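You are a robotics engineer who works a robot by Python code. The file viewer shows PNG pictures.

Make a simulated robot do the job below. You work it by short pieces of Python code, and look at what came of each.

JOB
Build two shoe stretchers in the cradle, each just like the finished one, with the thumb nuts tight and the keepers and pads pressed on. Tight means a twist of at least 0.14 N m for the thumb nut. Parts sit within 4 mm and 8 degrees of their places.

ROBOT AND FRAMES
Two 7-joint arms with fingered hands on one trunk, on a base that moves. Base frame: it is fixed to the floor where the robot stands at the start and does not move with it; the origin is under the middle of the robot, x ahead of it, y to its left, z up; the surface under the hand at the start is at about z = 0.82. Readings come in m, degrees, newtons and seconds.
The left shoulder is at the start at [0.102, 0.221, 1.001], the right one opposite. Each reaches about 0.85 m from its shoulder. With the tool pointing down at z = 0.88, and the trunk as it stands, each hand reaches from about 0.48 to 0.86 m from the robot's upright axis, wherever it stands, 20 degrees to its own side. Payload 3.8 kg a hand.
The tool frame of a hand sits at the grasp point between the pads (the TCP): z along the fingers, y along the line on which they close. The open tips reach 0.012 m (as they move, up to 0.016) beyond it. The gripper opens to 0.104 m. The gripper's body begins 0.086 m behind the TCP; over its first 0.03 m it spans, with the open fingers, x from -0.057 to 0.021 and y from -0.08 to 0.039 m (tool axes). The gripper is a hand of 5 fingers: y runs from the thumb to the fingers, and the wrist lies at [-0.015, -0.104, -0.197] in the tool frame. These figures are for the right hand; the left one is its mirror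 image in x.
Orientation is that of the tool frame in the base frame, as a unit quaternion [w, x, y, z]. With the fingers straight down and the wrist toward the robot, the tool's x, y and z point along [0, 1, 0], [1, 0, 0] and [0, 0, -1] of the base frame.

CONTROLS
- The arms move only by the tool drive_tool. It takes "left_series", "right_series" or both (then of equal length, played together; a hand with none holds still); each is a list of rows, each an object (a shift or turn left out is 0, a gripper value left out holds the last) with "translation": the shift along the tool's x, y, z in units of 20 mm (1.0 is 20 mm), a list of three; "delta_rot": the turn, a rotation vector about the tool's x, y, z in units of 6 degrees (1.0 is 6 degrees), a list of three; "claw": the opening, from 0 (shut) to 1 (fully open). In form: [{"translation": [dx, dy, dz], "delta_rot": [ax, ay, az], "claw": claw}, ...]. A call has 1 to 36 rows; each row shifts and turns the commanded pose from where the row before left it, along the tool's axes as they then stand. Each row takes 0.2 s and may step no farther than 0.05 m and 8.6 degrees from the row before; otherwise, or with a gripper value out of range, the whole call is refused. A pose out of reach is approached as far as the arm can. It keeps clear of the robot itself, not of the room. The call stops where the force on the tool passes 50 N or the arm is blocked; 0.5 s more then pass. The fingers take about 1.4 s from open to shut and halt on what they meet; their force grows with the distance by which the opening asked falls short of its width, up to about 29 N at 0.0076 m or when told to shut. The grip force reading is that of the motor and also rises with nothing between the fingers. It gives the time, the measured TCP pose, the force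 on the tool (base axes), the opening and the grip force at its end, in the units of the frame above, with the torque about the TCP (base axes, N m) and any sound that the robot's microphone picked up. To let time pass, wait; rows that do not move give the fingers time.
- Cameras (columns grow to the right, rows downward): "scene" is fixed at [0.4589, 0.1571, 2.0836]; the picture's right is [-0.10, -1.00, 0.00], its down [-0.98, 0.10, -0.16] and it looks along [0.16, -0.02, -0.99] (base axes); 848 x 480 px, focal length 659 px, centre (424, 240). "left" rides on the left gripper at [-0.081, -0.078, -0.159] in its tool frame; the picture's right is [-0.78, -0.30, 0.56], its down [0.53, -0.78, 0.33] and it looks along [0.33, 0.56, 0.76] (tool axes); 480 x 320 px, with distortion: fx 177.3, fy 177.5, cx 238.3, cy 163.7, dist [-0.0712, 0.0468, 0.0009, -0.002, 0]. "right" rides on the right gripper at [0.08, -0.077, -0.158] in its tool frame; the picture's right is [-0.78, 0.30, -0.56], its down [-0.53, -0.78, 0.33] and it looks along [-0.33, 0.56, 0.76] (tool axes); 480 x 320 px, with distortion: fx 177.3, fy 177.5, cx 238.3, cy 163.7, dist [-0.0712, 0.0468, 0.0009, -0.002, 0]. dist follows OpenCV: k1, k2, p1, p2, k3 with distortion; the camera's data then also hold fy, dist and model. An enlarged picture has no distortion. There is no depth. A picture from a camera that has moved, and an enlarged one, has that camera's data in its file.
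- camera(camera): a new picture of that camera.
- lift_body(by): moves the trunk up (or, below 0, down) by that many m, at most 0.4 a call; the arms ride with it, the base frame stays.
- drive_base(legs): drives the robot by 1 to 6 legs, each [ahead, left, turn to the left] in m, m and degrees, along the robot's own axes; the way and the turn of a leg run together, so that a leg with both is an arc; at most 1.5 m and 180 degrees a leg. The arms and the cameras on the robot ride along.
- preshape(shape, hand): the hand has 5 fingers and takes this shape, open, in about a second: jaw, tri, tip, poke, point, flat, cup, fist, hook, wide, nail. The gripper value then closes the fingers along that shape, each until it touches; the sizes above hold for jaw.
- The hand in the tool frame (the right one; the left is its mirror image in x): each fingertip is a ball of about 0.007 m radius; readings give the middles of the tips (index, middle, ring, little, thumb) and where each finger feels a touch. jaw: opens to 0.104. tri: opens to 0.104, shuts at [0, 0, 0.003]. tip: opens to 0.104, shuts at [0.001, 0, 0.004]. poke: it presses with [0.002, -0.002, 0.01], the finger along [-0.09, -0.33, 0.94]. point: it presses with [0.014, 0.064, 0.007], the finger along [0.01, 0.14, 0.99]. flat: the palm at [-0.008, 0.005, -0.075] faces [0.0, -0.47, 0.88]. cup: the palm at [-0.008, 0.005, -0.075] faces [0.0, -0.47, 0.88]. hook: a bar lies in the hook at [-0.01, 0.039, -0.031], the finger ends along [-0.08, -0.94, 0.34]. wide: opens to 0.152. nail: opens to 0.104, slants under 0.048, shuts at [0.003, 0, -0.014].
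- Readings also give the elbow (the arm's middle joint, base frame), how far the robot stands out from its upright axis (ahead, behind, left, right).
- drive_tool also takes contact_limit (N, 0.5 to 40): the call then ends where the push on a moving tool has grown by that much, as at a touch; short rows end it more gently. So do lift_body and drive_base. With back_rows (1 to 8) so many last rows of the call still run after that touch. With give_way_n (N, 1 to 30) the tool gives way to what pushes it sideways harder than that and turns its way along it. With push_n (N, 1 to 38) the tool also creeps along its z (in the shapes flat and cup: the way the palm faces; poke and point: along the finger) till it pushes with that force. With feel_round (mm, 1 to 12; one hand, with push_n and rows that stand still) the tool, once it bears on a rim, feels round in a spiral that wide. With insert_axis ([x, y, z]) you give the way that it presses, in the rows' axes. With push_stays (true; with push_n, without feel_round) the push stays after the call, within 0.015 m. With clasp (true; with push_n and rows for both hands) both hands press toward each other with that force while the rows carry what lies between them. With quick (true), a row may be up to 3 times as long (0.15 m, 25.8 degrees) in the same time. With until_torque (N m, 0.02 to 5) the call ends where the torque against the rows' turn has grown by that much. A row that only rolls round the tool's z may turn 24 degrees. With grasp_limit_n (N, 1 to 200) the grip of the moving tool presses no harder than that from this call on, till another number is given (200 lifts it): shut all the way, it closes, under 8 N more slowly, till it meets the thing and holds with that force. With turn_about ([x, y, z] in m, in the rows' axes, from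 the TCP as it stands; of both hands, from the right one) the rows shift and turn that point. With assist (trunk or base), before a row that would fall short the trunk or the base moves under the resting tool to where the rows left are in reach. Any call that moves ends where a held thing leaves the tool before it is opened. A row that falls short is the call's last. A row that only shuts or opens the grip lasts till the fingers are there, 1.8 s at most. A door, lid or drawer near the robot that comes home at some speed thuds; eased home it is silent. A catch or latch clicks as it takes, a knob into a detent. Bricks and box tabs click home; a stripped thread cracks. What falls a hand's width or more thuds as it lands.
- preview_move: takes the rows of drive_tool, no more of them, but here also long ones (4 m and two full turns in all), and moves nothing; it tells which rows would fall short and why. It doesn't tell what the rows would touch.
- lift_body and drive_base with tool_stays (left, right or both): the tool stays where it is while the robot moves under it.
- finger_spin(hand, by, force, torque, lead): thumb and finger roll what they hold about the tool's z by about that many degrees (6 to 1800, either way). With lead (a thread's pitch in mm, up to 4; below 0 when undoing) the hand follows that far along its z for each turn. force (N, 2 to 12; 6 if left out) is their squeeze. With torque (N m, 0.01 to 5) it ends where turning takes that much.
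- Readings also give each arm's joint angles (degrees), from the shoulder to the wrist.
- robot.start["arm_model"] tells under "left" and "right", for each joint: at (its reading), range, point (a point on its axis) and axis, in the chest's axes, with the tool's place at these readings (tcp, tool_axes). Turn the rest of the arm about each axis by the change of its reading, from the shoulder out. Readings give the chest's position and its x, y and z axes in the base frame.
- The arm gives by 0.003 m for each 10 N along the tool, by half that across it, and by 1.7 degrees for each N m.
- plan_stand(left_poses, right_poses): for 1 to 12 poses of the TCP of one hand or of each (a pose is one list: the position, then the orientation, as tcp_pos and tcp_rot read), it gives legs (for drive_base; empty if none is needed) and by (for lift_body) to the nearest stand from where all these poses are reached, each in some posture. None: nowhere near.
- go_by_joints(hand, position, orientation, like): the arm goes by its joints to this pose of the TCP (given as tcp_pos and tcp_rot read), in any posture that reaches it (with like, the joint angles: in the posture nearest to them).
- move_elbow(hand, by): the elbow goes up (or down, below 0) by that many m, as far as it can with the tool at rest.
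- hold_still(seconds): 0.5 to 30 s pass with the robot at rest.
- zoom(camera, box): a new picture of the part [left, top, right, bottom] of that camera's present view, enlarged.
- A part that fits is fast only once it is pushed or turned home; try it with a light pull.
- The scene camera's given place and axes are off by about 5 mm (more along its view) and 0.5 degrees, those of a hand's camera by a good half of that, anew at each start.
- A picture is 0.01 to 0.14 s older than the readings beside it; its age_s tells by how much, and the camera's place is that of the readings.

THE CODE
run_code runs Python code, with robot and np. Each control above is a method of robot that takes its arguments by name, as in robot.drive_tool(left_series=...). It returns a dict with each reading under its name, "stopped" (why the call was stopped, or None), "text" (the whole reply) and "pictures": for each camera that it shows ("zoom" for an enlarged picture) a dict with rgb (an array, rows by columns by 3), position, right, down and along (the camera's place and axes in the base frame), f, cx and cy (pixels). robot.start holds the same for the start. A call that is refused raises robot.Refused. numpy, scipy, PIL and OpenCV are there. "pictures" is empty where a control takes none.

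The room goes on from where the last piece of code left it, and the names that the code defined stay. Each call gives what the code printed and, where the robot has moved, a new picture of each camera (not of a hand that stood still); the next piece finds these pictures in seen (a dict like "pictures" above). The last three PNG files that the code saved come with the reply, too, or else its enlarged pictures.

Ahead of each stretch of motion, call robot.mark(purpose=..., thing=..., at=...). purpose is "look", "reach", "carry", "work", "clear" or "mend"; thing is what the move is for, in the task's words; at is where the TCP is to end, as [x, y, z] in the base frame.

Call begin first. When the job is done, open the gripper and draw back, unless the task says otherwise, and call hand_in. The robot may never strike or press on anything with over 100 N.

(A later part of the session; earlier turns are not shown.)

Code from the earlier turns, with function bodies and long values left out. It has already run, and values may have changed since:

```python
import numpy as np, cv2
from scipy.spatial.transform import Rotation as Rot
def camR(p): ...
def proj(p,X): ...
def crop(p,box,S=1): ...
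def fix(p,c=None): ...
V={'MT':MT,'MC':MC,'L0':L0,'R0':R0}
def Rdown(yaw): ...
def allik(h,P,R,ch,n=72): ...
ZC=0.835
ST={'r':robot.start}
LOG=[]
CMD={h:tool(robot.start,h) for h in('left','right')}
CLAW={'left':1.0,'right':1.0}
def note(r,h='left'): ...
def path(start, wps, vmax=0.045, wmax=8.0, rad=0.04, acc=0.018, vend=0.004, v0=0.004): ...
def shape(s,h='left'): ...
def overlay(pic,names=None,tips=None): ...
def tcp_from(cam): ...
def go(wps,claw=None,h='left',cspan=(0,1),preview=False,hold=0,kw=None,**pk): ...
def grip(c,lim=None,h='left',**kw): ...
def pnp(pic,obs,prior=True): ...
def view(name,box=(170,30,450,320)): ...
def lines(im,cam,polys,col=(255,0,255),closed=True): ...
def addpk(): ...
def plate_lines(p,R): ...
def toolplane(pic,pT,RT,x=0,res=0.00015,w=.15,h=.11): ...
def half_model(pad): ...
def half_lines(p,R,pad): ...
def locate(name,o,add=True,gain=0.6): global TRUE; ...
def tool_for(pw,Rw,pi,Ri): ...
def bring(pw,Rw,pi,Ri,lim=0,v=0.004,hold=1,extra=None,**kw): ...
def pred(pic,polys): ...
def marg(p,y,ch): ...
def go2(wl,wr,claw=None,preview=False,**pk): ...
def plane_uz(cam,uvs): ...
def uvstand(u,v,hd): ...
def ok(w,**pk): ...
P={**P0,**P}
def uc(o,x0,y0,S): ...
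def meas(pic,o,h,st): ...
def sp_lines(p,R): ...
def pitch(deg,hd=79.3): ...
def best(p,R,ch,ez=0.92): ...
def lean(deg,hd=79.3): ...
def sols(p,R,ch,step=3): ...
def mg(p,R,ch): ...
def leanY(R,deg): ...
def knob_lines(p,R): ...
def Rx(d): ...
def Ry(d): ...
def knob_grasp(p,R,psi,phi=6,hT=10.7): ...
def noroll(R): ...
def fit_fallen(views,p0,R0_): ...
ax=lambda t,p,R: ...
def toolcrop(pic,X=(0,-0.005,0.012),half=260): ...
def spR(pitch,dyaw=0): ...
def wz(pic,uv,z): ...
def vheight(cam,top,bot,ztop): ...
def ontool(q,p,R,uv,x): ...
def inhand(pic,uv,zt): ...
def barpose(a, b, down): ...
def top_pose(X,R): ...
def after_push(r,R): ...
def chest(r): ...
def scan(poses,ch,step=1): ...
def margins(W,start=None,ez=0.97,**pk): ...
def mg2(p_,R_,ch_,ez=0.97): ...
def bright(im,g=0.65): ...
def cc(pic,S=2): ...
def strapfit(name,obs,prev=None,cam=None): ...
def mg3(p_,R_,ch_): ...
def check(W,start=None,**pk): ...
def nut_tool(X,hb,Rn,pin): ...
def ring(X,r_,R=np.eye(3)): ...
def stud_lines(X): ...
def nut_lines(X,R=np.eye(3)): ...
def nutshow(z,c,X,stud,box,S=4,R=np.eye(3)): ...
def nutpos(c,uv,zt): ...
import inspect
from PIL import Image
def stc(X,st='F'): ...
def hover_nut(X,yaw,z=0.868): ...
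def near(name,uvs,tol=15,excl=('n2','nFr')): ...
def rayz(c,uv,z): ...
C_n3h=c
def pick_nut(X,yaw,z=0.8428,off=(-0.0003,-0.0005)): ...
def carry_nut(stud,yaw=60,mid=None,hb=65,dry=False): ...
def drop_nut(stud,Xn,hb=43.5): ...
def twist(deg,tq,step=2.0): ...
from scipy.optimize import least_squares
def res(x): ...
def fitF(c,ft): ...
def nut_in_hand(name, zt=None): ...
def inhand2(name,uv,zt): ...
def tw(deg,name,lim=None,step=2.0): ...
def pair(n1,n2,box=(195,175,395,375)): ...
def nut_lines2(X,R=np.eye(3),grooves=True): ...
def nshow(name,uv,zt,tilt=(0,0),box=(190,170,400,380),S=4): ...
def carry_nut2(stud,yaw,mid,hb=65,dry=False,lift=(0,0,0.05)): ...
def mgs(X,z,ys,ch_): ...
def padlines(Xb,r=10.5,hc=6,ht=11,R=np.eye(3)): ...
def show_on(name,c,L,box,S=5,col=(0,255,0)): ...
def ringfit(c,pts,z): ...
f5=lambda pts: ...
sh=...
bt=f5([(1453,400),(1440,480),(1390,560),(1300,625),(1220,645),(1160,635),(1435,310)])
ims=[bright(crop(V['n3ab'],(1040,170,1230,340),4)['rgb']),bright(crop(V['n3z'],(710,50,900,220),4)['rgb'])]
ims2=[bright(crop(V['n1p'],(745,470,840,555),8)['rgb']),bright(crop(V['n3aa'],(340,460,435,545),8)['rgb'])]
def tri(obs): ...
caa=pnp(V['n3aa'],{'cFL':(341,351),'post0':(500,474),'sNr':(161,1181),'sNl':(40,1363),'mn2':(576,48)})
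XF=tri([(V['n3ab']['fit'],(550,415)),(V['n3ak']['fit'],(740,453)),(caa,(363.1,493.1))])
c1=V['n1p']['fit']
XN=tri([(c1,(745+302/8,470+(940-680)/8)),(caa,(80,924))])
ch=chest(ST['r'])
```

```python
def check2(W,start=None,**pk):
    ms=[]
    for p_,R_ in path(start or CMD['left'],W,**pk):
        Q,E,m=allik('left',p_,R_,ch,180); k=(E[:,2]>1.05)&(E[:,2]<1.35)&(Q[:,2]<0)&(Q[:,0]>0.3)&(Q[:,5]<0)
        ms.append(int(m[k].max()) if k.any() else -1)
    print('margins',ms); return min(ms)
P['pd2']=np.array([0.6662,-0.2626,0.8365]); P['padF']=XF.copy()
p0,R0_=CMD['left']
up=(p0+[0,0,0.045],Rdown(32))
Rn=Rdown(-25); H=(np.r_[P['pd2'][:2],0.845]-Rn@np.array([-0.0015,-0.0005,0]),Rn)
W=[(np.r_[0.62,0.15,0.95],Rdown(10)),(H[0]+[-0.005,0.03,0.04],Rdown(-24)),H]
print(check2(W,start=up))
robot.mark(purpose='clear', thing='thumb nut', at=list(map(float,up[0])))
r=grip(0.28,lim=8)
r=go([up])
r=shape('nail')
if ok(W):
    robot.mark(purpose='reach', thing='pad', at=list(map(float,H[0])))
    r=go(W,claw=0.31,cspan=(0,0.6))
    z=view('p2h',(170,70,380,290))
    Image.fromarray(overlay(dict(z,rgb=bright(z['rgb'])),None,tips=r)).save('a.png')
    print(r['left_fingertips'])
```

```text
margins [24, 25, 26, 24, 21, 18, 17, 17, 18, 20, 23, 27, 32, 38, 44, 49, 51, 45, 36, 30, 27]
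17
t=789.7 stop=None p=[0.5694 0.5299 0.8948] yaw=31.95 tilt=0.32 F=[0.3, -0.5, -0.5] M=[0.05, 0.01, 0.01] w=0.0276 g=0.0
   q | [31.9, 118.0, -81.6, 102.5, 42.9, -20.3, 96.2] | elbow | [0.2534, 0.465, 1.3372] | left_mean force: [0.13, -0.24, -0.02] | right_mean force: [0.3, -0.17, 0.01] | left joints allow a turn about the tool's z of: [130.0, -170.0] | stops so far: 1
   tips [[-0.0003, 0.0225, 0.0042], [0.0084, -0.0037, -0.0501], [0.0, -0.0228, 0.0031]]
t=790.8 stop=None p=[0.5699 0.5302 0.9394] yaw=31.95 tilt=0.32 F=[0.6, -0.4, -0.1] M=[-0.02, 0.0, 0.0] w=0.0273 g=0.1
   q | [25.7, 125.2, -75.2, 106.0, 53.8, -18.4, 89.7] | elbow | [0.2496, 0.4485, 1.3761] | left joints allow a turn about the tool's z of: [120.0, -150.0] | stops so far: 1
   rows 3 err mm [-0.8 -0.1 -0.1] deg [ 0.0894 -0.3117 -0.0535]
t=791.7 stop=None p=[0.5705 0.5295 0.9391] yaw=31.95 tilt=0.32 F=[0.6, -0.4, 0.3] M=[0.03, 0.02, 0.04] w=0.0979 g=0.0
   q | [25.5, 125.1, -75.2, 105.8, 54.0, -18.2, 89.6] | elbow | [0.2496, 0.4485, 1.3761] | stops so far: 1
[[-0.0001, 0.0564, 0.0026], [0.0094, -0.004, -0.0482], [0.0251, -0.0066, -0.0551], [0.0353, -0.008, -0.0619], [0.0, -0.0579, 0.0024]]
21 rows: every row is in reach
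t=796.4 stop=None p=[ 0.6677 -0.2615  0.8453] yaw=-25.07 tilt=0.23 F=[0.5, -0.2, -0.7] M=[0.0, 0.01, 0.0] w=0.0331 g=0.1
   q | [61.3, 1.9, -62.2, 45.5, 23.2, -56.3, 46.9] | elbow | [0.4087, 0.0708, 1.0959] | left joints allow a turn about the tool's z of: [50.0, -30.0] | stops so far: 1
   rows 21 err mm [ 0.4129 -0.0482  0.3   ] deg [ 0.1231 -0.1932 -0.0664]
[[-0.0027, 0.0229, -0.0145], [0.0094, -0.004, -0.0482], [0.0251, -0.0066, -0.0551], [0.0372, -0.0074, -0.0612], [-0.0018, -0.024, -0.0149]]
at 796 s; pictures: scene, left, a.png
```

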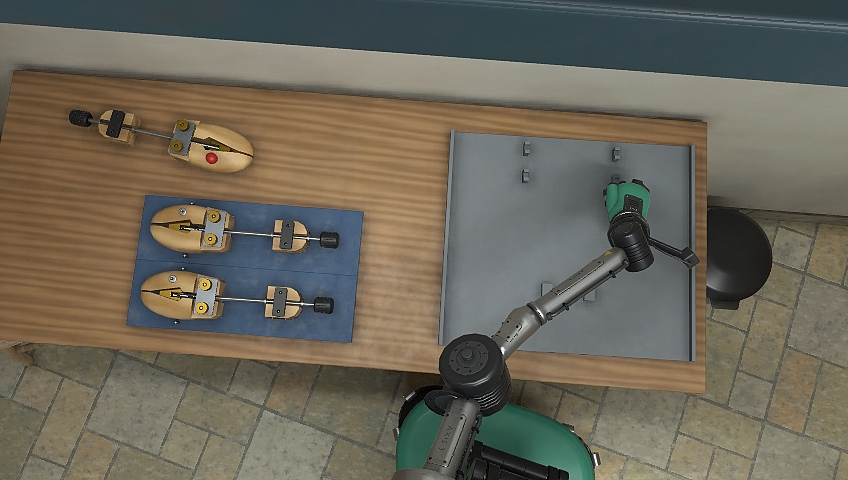

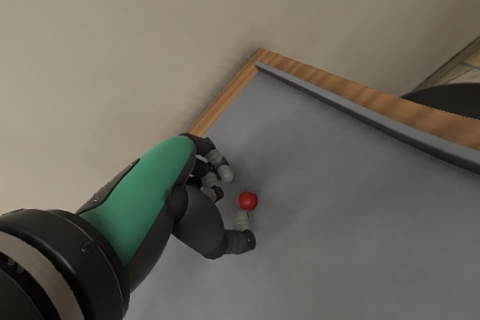

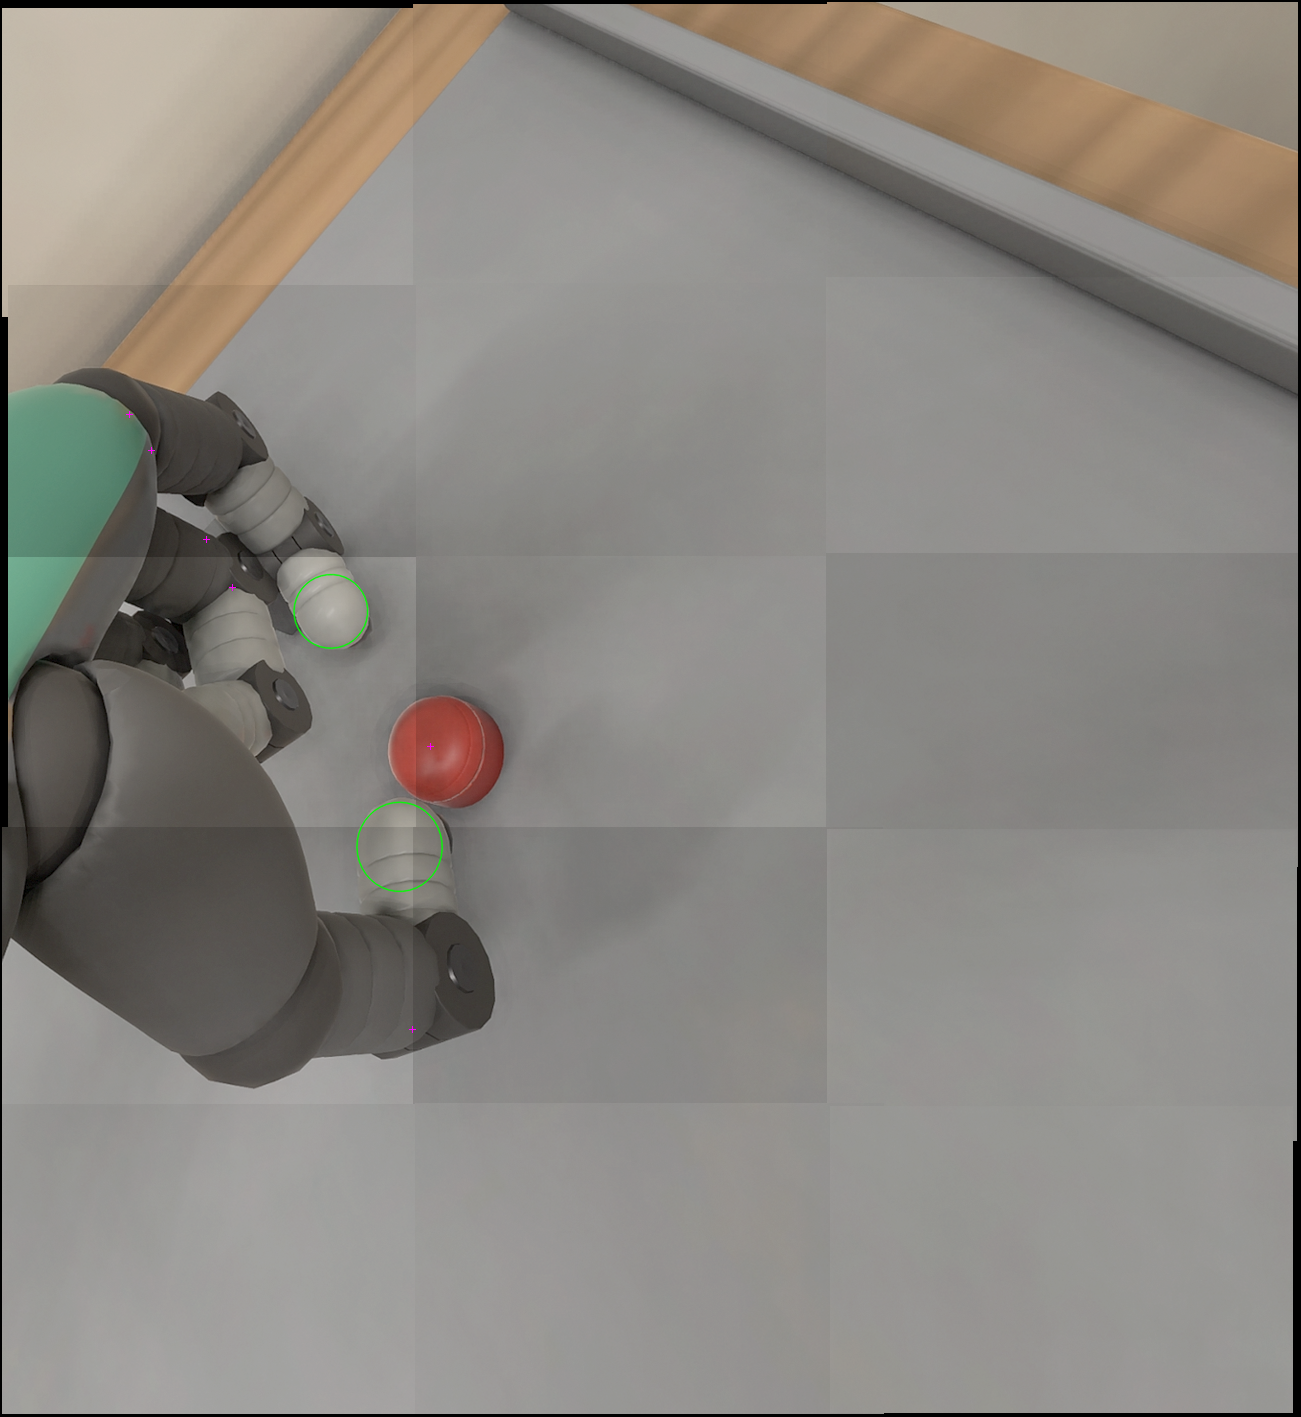

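```python
from scipy.spatial import ConvexHull
aa=np.linspace(0,2*np.pi,72,endpoint=False)
def padpts(r=10.55,hc=8.5,hd=4.0):
    L=[np.c_[r*np.cos(aa),r*np.sin(aa),0*aa+h] for h in (0,hc)]
    Rs=(r*r+hd*hd)/(2*hd)
    for f in (0.8,0.6,0.4,0.2): L.append(np.c_[f*r*np.cos(aa),f*r*np.sin(aa),0*aa+hc+hd-(Rs-np.sqrt(Rs*Rs-(f*r)**2))])
    return np.vstack(L)/1000
PADM=padpts()
def redcontour(rgb,uv,rad=90):
    a=rgb.astype(float); m=((a[...,0]-a[...,1])/(a[...,0]+a[...,1]+1)>0.27)
    mm=np.zeros_like(m); u,v=int(uv[0]),int(uv[1]); mm[max(v-rad,0):v+rad,max(u-rad,0):u+rad]=True
    m=cv2.morphologyEx((m&mm).astype(np.uint8),cv2.MORPH_CLOSE,np.ones((5,5),np.uint8))
    cs,_=cv2.findContours(m,cv2.RETR_EXTERNAL,cv2.CHAIN_APPROX_NONE); return max(cs,key=len)[:,0,:].astype(float)+0.5
def padfit(name,c,uv,Xb0,free=(0,1),Rp=np.eye(3),show=True,S=5):
    C=redcontour(V[name]['rgb'],uv)
    def pose(x):
        y=np.zeros(5); y[list(free)]=x; return Xb0+y[:3]/1000,Rot.from_rotvec(np.radians([y[3],y[4],0])).as_matrix()@Rp
    def res(x):
        X,Rm=pose(x); U=proj(c,X+PADM@Rm.T); h=ConvexHull(U); return (C@h.equations[:,:2].T+h.equations[:,2]).max(1)+0.5
    s=least_squares(res,np.zeros(len(free)),loss='cauchy',f_scale=0.8,diff_step=None,x_scale=1,jac='3-point'); X,Rm=pose(s.x)
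    print('padfit',np.round(s.x,2),'median res %.2f'%np.median(abs(s.fun)),'inliers %.2f'%np.mean(abs(s.fun)<1.2))
    u,v=C.mean(0).astype(int); box=(u-100,v-100,u+100,v+100)
    im=show_on(name,c,[ring(X,10.55,Rm),ring(X+Rm@[0,0,.0085],10.55,Rm),np.array([X,X+Rm@[0,0,.0125]])],box,S)
    return X,Rm,im
q=fix(V['p2h']); X,_,im=padfit('p2h',q,(445,750),np.r_[P['pd2'][:2],0.828])
p_,R_=tcp_from(q); print(X,p_,R_.T@(X-p_)*1000); Image.fromarray(im).save('a.png')
```

```text
padfit [-0.92 -0.57] median res 0.78 inliers 0.56
[ 0.6653 -0.2632  0.828 ] [ 0.6676 -0.2614  0.8433] [-2.7086 -1.385  15.2955]
at 796 s; pictures: a.png
```

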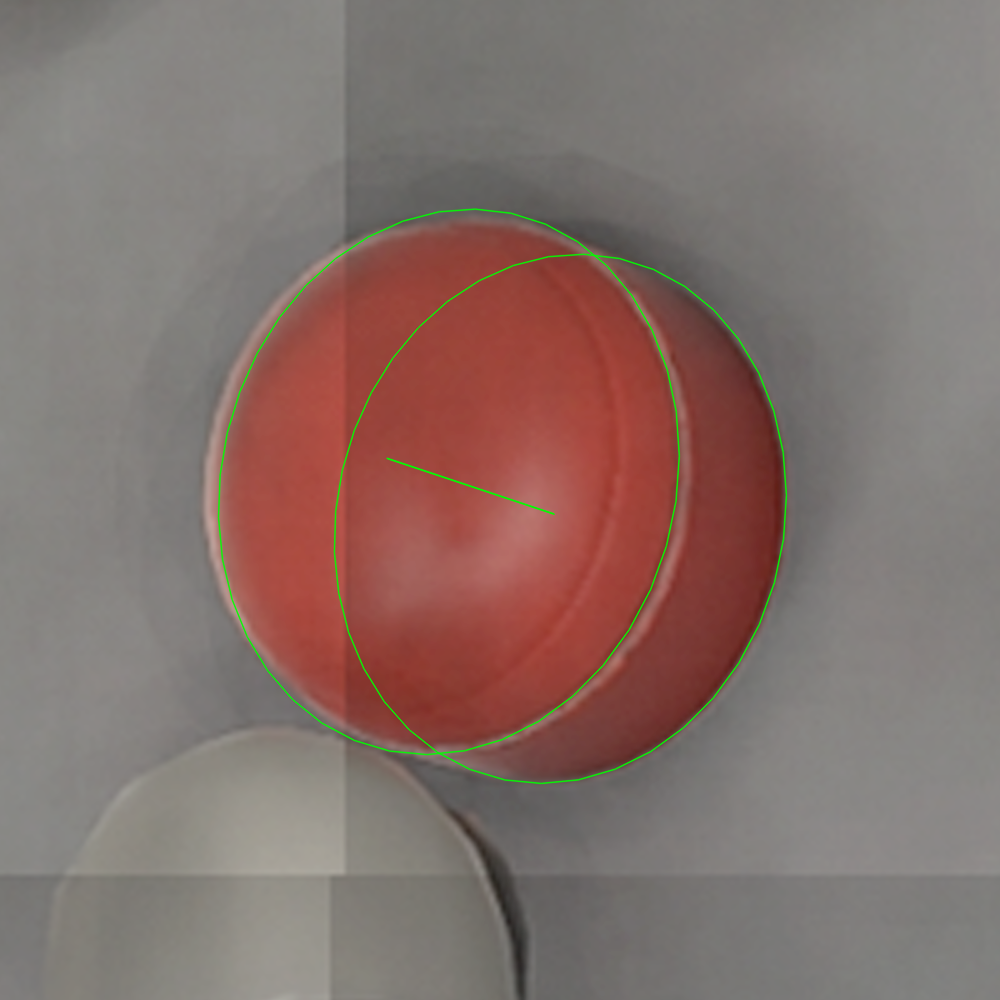

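```python
PADM=padpts(hc=8.1,hd=5.0)
p0,R0_=CMD['left']; dl=np.array([-0.0005,-0.0005,0.0243])
tg=p0+R0_@dl
robot.mark(purpose='reach', thing='pad', at=list(map(float,tg)))
r=go([(tg-[0,0,-0.005],R0_),(tg,R0_)],kw=dict(contact_limit=2),vmax=0.006)
z=view('p2g',(170,70,380,290)); q=fix(z); p_,R_=tcp_from(q)
X,_,im=padfit('p2g',q,(380,725),np.r_[X[:2],0.828]); print(p_,R_.T@(X-p_)*1000,r['left_fingertips'][0],r['left_fingertips'][4])
Image.fromarray(im).save('a.png')
```

```text
t=797.7 stop=None p=[ 0.6688 -0.2623  0.821 ] yaw=-24.91 tilt=0.32 F=[0.1, -0.6, 1.2] M=[-0.03, -0.04, -0.01] w=0.0333 g=0.1
   q | [60.4, -0.2, -62.5, 40.1, 22.2, -52.1, 46.9] | elbow | [0.4037, 0.0658, 1.0875] | left_touch: [[-0.0057, 0.0183, -0.0077], -, -, -, -] | left joints allow a turn about the tool's z of: [40.0, -20.0] | stops so far: 1
   rows 5 err mm [ 2.1774 -0.6063  0.3   ] deg [-0.0701 -0.3164  0.0918]
padfit [ 0.61 -0.32] median res 1.16 inliers 0.51
[ 0.668  -0.2612  0.8211] [-2.9007 -0.9441 -6.9278] [-0.0027, 0.0229, -0.0145] [-0.0018, -0.024, -0.0149]
at 798 s; pictures: scene, left, a.png
```

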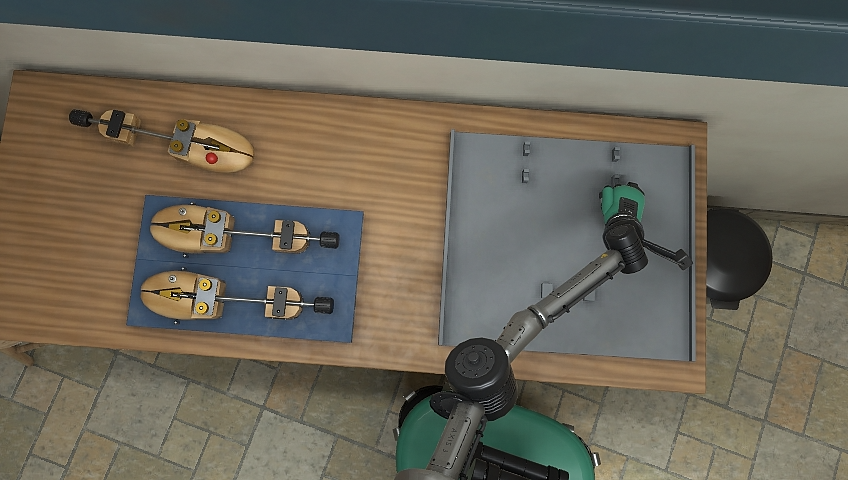

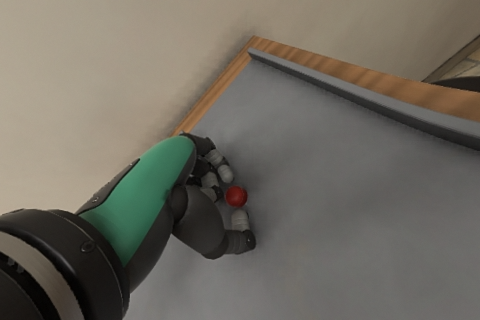

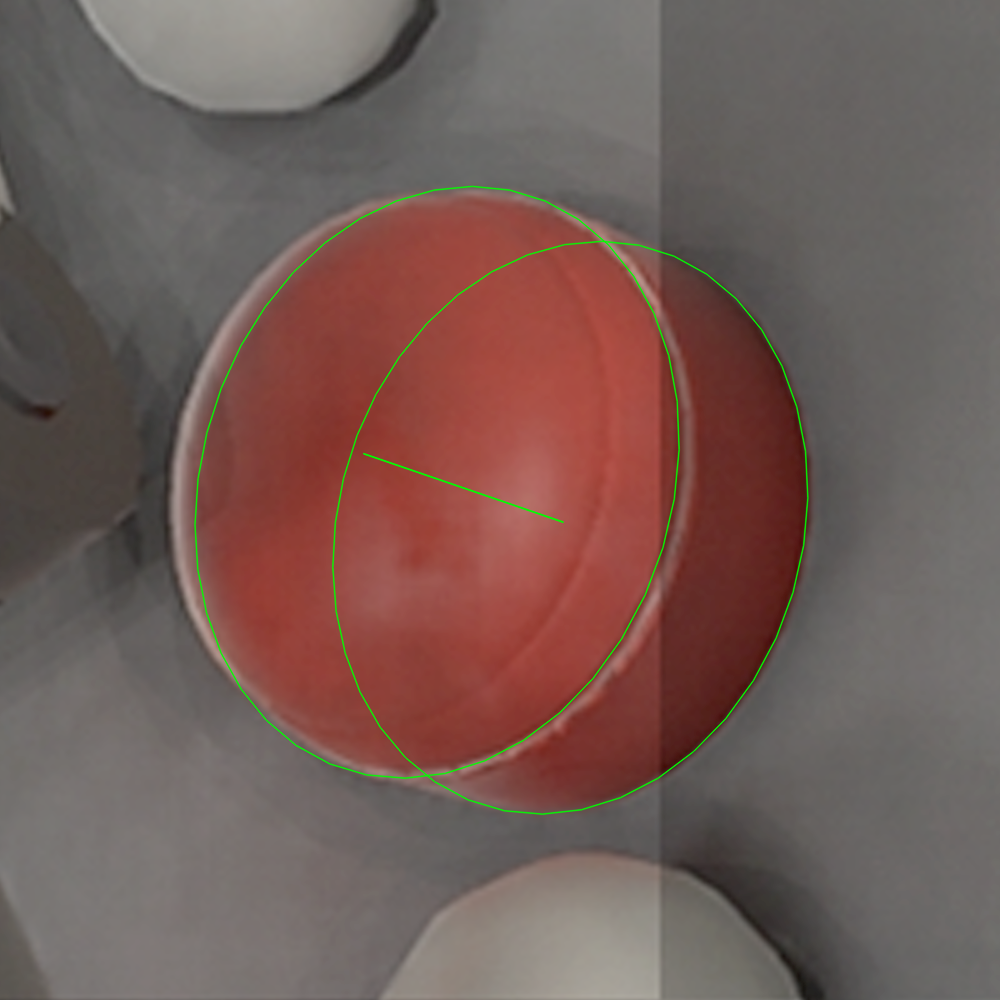

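```python
Rn=CMD['left'][1]
r=robot.drive_tool(left_series=[{'claw':0.0},{},{}],grasp_limit_n=6,push_n=1.5); CLAW['left']=0; note(r); after_push(r,Rn); print(r['left_fingertips'][0],r['left_fingertips'][4])
z=view('p2g2',(170,70,380,290)); q=fix(z); p_,R_=tcp_from(q)
X,_,im=padfit('p2g2',q,(380,725),np.r_[X[:2],0.828]); print(p_,R_.T@(X-p_)*1000)
Image.fromarray(im).save('a.png')
```

```text
t=798.8 stop=None p=[ 0.669  -0.2606  0.8198] yaw=-24.91 tilt=0.32 F=[0.9, -0.5, 0.8] M=[-0.02, -0.03, -0.01] w=0.0195 g=6.0
   q | [60.4, -0.2, -62.4, 40.2, 22.2, -52.1, 46.9] | elbow | [0.4004, 0.0638, 1.0896] | left_mean force: [0.27, 0.02, 2.18] | left_touch: [[-0.0036, 0.0122, -0.0112], -, -, -, [-0.0018, -0.0127, -0.0142]] | right_mean force: [0.0, -0.14, -0.21] | left joints allow a turn about the tool's z of: [40.0, -20.0] | stops so far: 1
[-0.0028, 0.0152, -0.0141] [-0.0016, -0.0181, -0.0147]
padfit [0.07 0.28] median res 1.51 inliers 0.45
[ 0.6674 -0.2611  0.8209] [-2.5195 -0.3754 -7.0762]
at 799 s; pictures: scene, left, a.png
```

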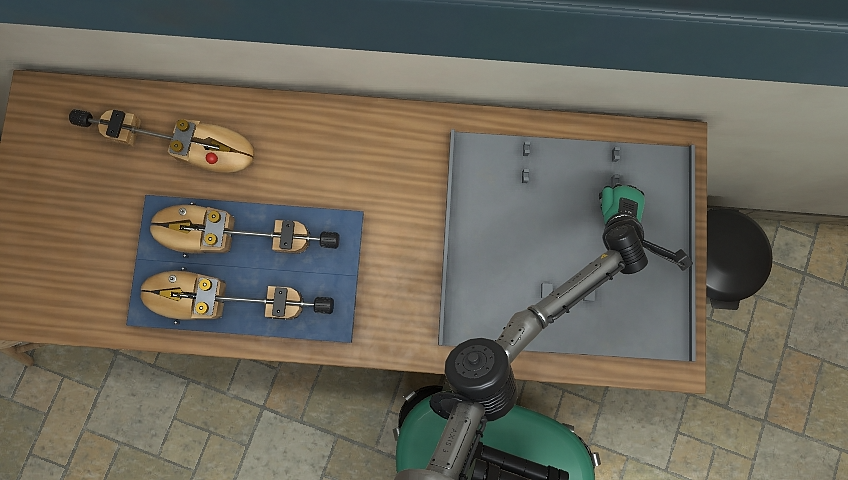

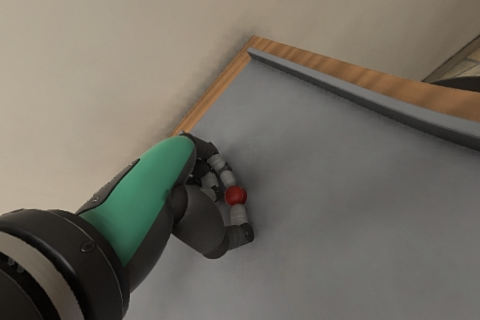

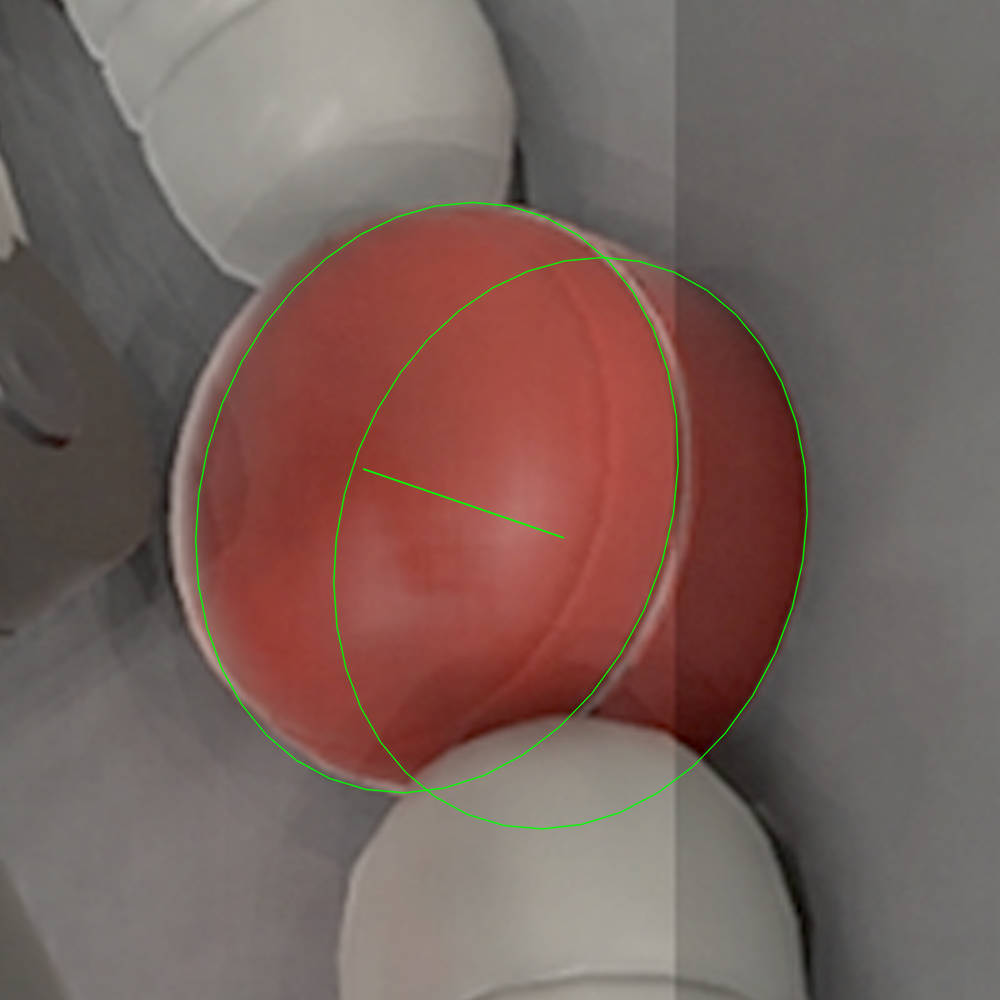

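```python
ppad=R_.T@(X-p_)
p0,R0_=CMD['left']
Rt=Rdown(55); T=np.r_[P['padF'][:2],ZC+0.052]-Rt@ppad
robot.mark(purpose='carry', thing='pad', at=list(map(float,T-[0,0,0.01])))
r=go([(p0+[0,0,0.02],R0_)],vmax=0.008,vend=0.006)
z=view('p2l',(170,70,380,290)); q=fix(z); p_,R_=tcp_from(q)
X,_,im=padfit('p2l',q,(380,725),p_+R_@ppad); print(p_,R_.T@(X-p_)*1000)
Image.fromarray(im).save('a.png')
W=[(p0+[-0.003,0.01,0.07],R0_),(np.array([0.68,0.1,0.935]),Rdown(8)),(T+[-0.005,-0.06,0.04],Rdown(48)),(T,Rt)]
print(T,check2(W,vmax=0.04,acc=0.014),ok(W,vmax=0.04,acc=0.014))
```

```text
t=799.9 stop=None p=[ 0.6669 -0.2597  0.8404] yaw=-24.91 tilt=0.32 F=[0.4, 0.6, -0.4] M=[0.01, -0.02, -0.01] w=0.0152 g=6.0
   q | [60.7, 1.9, -61.7, 45.5, 22.5, -55.9, 46.9] | elbow | [0.4113, 0.0724, 1.0951] | left_touch: [[-0.0028, 0.0108, -0.0148], -, -, -, [-0.0028, -0.0115, -0.0151]] | left joints allow a turn about the tool's z of: [40.0, -30.0] | stops so far: 1
   rows 3 err mm [-1.974  0.83   0.824] deg [-0.0701 -0.3164  0.0918]
padfit [ 0.18 -0.81] median res 1.72 inliers 0.39
[ 0.6671 -0.2602  0.8411] [-3.1817  0.1296 -7.0759]
margins [28, 32, 38, 45, 52, 50, 48, 47, 43, 40, 37, 36, 37, 38, 40, 42, 46, 50, 55, 57, 58, 61, 55, 47, 43]
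25 rows: every row is in reach
[0.7519 0.5633 0.8845] 28 True
at 800 s; pictures: scene, left, a.png
```

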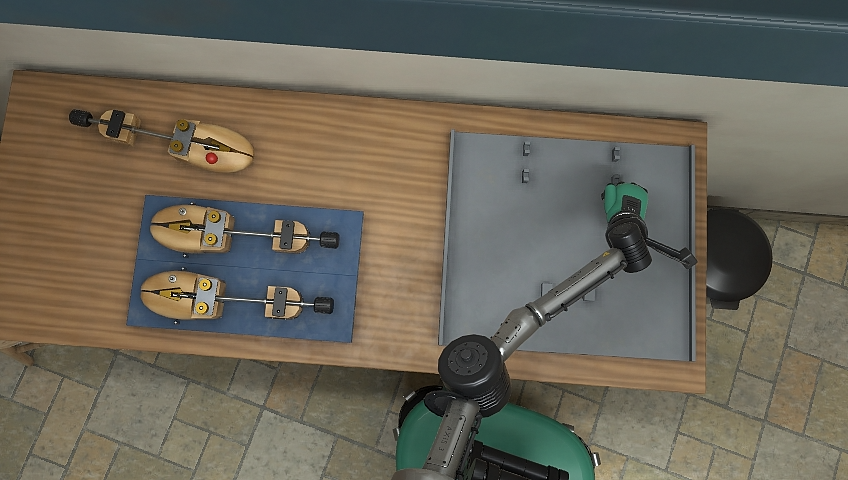

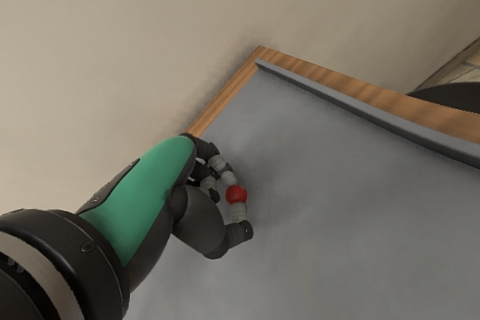

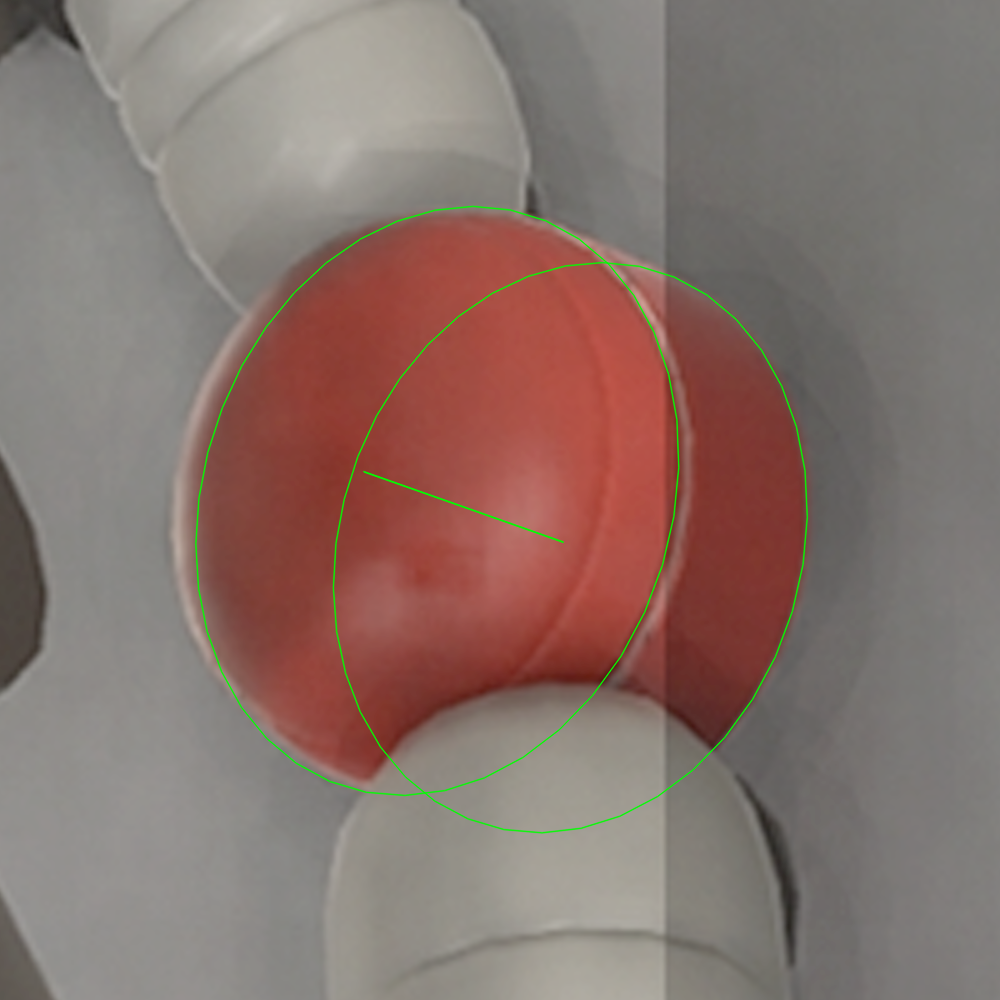

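```python
z=V['p2l']; Image.fromarray(bright(crop(z,(150,380,600,1130),1.6)['rgb'])).save('a.png')
q=fix(z); p_,R_=tcp_from(q)
def at_x(uv,x):
    d=R_.T@camR(q).T@np.array([(uv[0]-q['cx'])/q['f'],(uv[1]-q['cy'])/q['f'],1]); o_=R_.T@(q['position']-p_); return np.round((o_+d*(x/1000-o_[0])/d[0])*1000,1)
for uv in [(455,945),(487,985),(322,545),(245,440)]:
    print(uv,[at_x(uv,x).tolist() for x in (-9,-11,-13)])
```

```text
(455, 945) [[-9.0, -43.1, -22.7], [-11.0, -44.0, -26.4], [-13.0, -44.9, -30.1]]
(487, 985) [[-9.0, -48.8, -17.1], [-11.0, -49.6, -21.0], [-13.0, -50.3, -24.8]]
(322, 545) [[-9.0, 32.2, -23.1], [-11.0, 29.2, -26.8], [-13.0, 26.2, -30.5]]
(245, 440) [[-9.0, 50.6, -38.9], [-11.0, 47.2, -42.2], [-13.0, 43.7, -45.5]]
at 800 s; pictures: a.png
```

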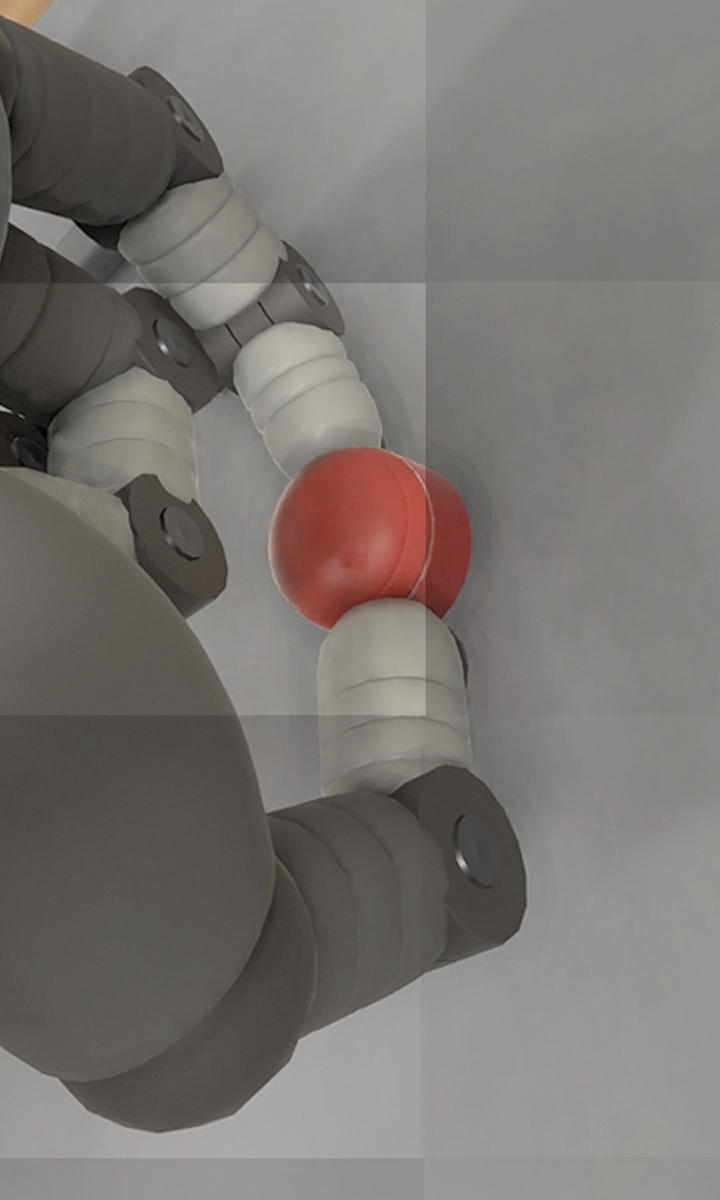

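```python
ppad=np.array([-0.0033,-0.0001,-0.0073])
T=np.r_[P['padF'][:2],ZC+0.052]-Rt@ppad
W=[(p0+[-0.003,0.01,0.07],R0_),(np.array([0.68,0.1,0.935]),Rdown(8)),(T+[-0.004,-0.045,0.04],Rdown(50)),(T,Rt)]
if ok(W,vmax=0.04,acc=0.014):
    r=go(W,vmax=0.04,acc=0.014)
    z=view('p2p',(170,70,380,290))
    Image.fromarray(overlay(dict(z,rgb=bright(z['rgb'])),['cFL','cNL','post0','post1','post2','post3','sNr','sNl','nFr','nFl','mn1','mn2','padF','padN'],tips=None)).save('a.png')
```

```text
25 rows: every row is in reach
t=805.3 stop=None p=[0.7485 0.5642 0.8866] yaw=55.09 tilt=0.00 F=[-1.1, -0.3, 0.6] M=[0.0, -0.03, 0.0] w=0.0158 g=6.0
   q | [31.4, 73.0, -32.9, 48.0, 48.3, -55.3, 61.5] | elbow | [0.3652, 0.4182, 1.1582] | left_touch: [[-0.0029, 0.0096, -0.0133], -, -, -, [-0.0028, -0.0105, -0.0147]] | left joints allow a turn about the tool's z of: [50.0, -30.0] | stops so far: 1
   rows 25 err mm [-2.6143  0.685   2.3698] deg [0.     0.     0.0869]
at 805 s; pictures: scene, left, a.png
```

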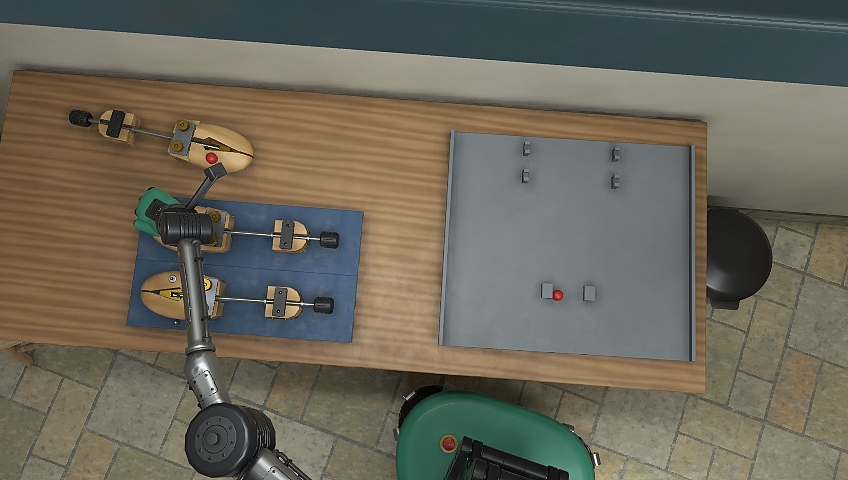

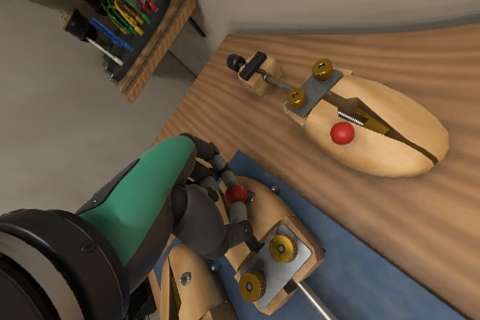

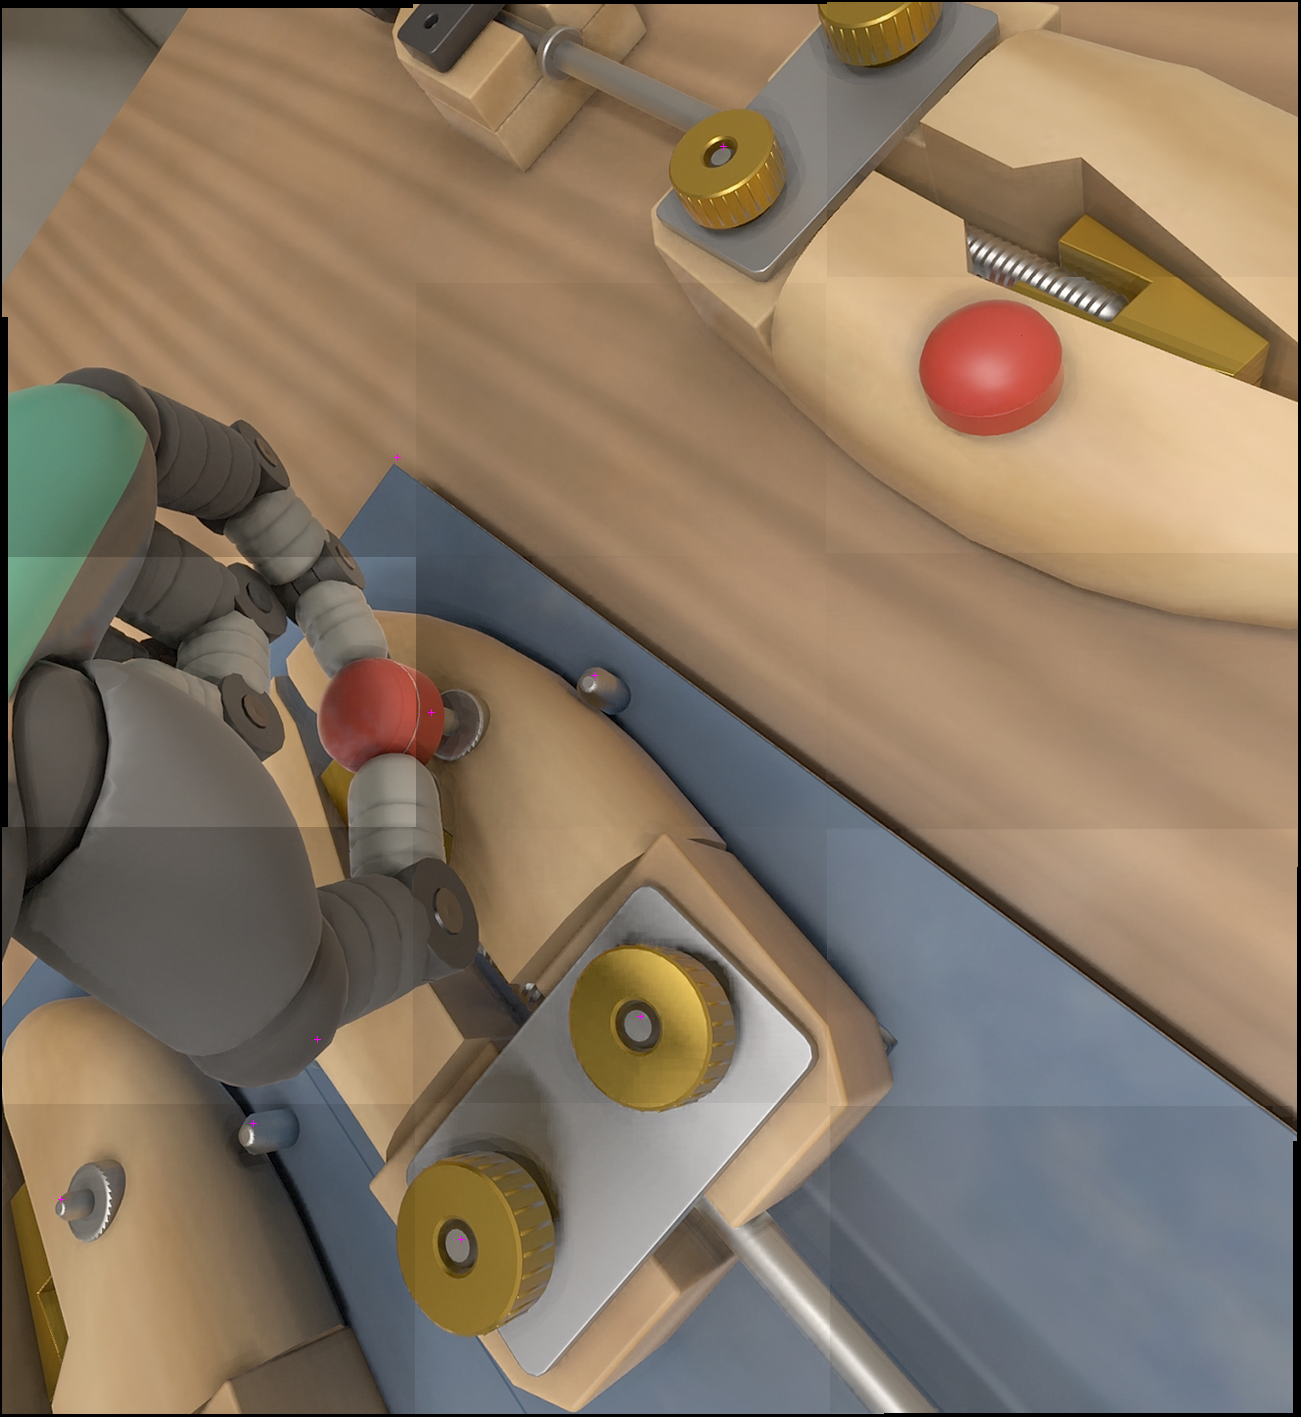

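```python
c=locate('p2p',{'cFL':(395,464),'post0':(587,684),'post2':(246,1134),'mn2':(720,152),'nFr':(636,1025),'nFl':(455,1246)},add=False,gain=0)
p_,R_=TRUE
X,Rm,im=padfit('p2p',c,(380,715),p_+R_@ppad); print(R_.T@(X-p_)*1000,stc(X))
def pinlines(Xp):
    return [ring(np.r_[Xp[:2],ZC+0.0377],7),ring(np.r_[Xp[:2],ZC+0.0377],2.5),ring(np.r_[Xp[:2],ZC+0.043],2.5),ring(np.r_[Xp[:2],ZC+0.045],1)]
box=(300,640,520,800)
im=show_on('p2p',c,[ring(X,10.55,Rm),ring(X+Rm@[0,0,.0081],10.55,Rm),np.array([X,X+Rm@[0,0,.013]])],box,6)
im=lines(im,crop(dict(c,rgb=V['p2p']['rgb']),box,6),pinlines(P['padF']),(255,0,255))
Image.fromarray(im).save('a.png'); print(stc(P['padF']))
```

```text
pnp res [-0.8, -1.0, 3.7, -2.2, 1.3, -2.1, -0.6, 1.2, -0.7, 0.0, -0.1, 3.4] d [ 0.6103 -0.096   0.3392] [ 0.2927  0.0831 -0.0848]
  vision tcp [0.748  0.5627 0.8863] yaw 55.13 minus cmd [-3.1121 -0.8253  2.0808] [ 0.197  -0.2464  0.1282] minus reading [-0.4978 -1.5103 -0.289 ]
padfit [0.46 0.23] median res 2.22 inliers 0.36
[-3.5439  0.3537 -7.2972] [ 64.1 -24.8  54.1]
[ 65.2 -27.4  44.9]
at 805 s; pictures: a.png
```

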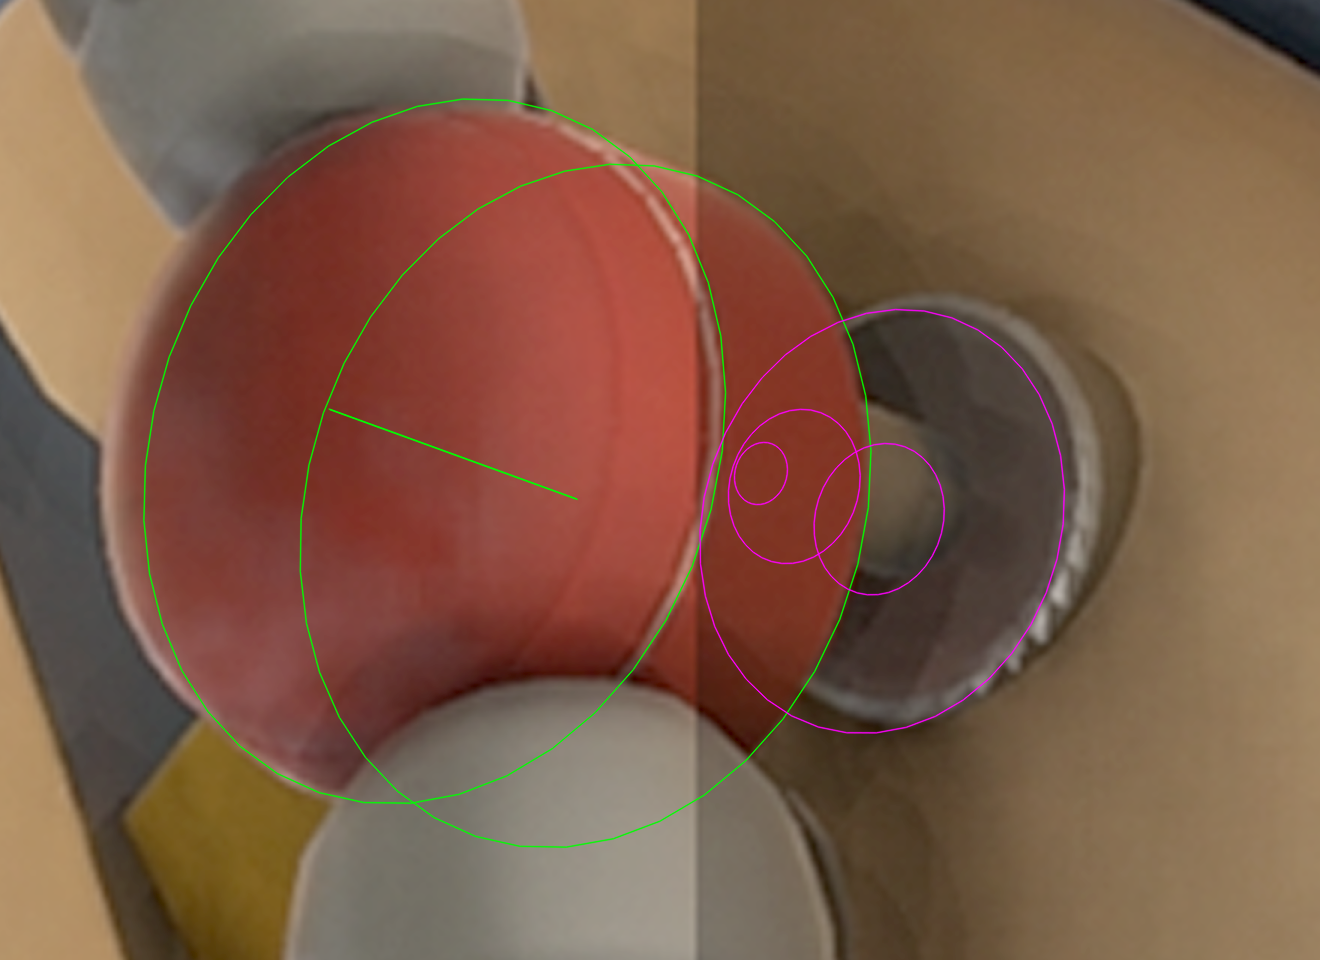

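```python
Xp=rayz(c,(449.7,724.2),ZC+0.0377); print('pin',stc(Xp),'pad',stc(X))
Xb=X+R_@np.array([-0.0002,0,0])
d=np.r_[(Xp-Xb)[:2],0]; hb0=(Xb[2]-ZC)*1000
p0,R0_=CMD['left']
r=go([(p0+d+[0,0,(47.5-hb0)/1000],R0_)],vmax=0.004,kw=dict(contact_limit=2))
z=view('p2q',(170,70,380,290))
c2=locate('p2q',{},add=False,gain=0) if False else fix(z)
Image.fromarray(overlay(dict(z,rgb=bright(z['rgb'])),['cFL','post0','post2','nFr','nFl','mn2'],tips=None)).save('a.png')
Image.fromarray(bright(crop(z,(300,640,520,800),6)['rgb'])).save('b.png')
```

```text
pin [ 65.  -28.1  37.7] pad [ 64.1 -24.8  54.1]
t=806.2 stop=None p=[0.7524 0.5634 0.8793] yaw=55.20 tilt=0.16 F=[0.0, -0.4, -0.2] M=[0.02, -0.01, 0.03] w=0.0158 g=5.9
   q | [33.2, 71.1, -33.1, 45.4, 46.7, -54.6, 60.5] | elbow | [0.3665, 0.4097, 1.1527] | left_touch: [[-0.0033, 0.0102, -0.0137], -, -, -, [-0.003, -0.0098, -0.0156]] | left joints allow a turn about the tool's z of: [40.0, -20.0] | stops so far: 1
   rows 2 err mm [-1.9491 -0.4175  1.6554] deg [0.1438 0.0748 0.1962]
at 806 s; pictures: scene, left, a.png, b.png
```

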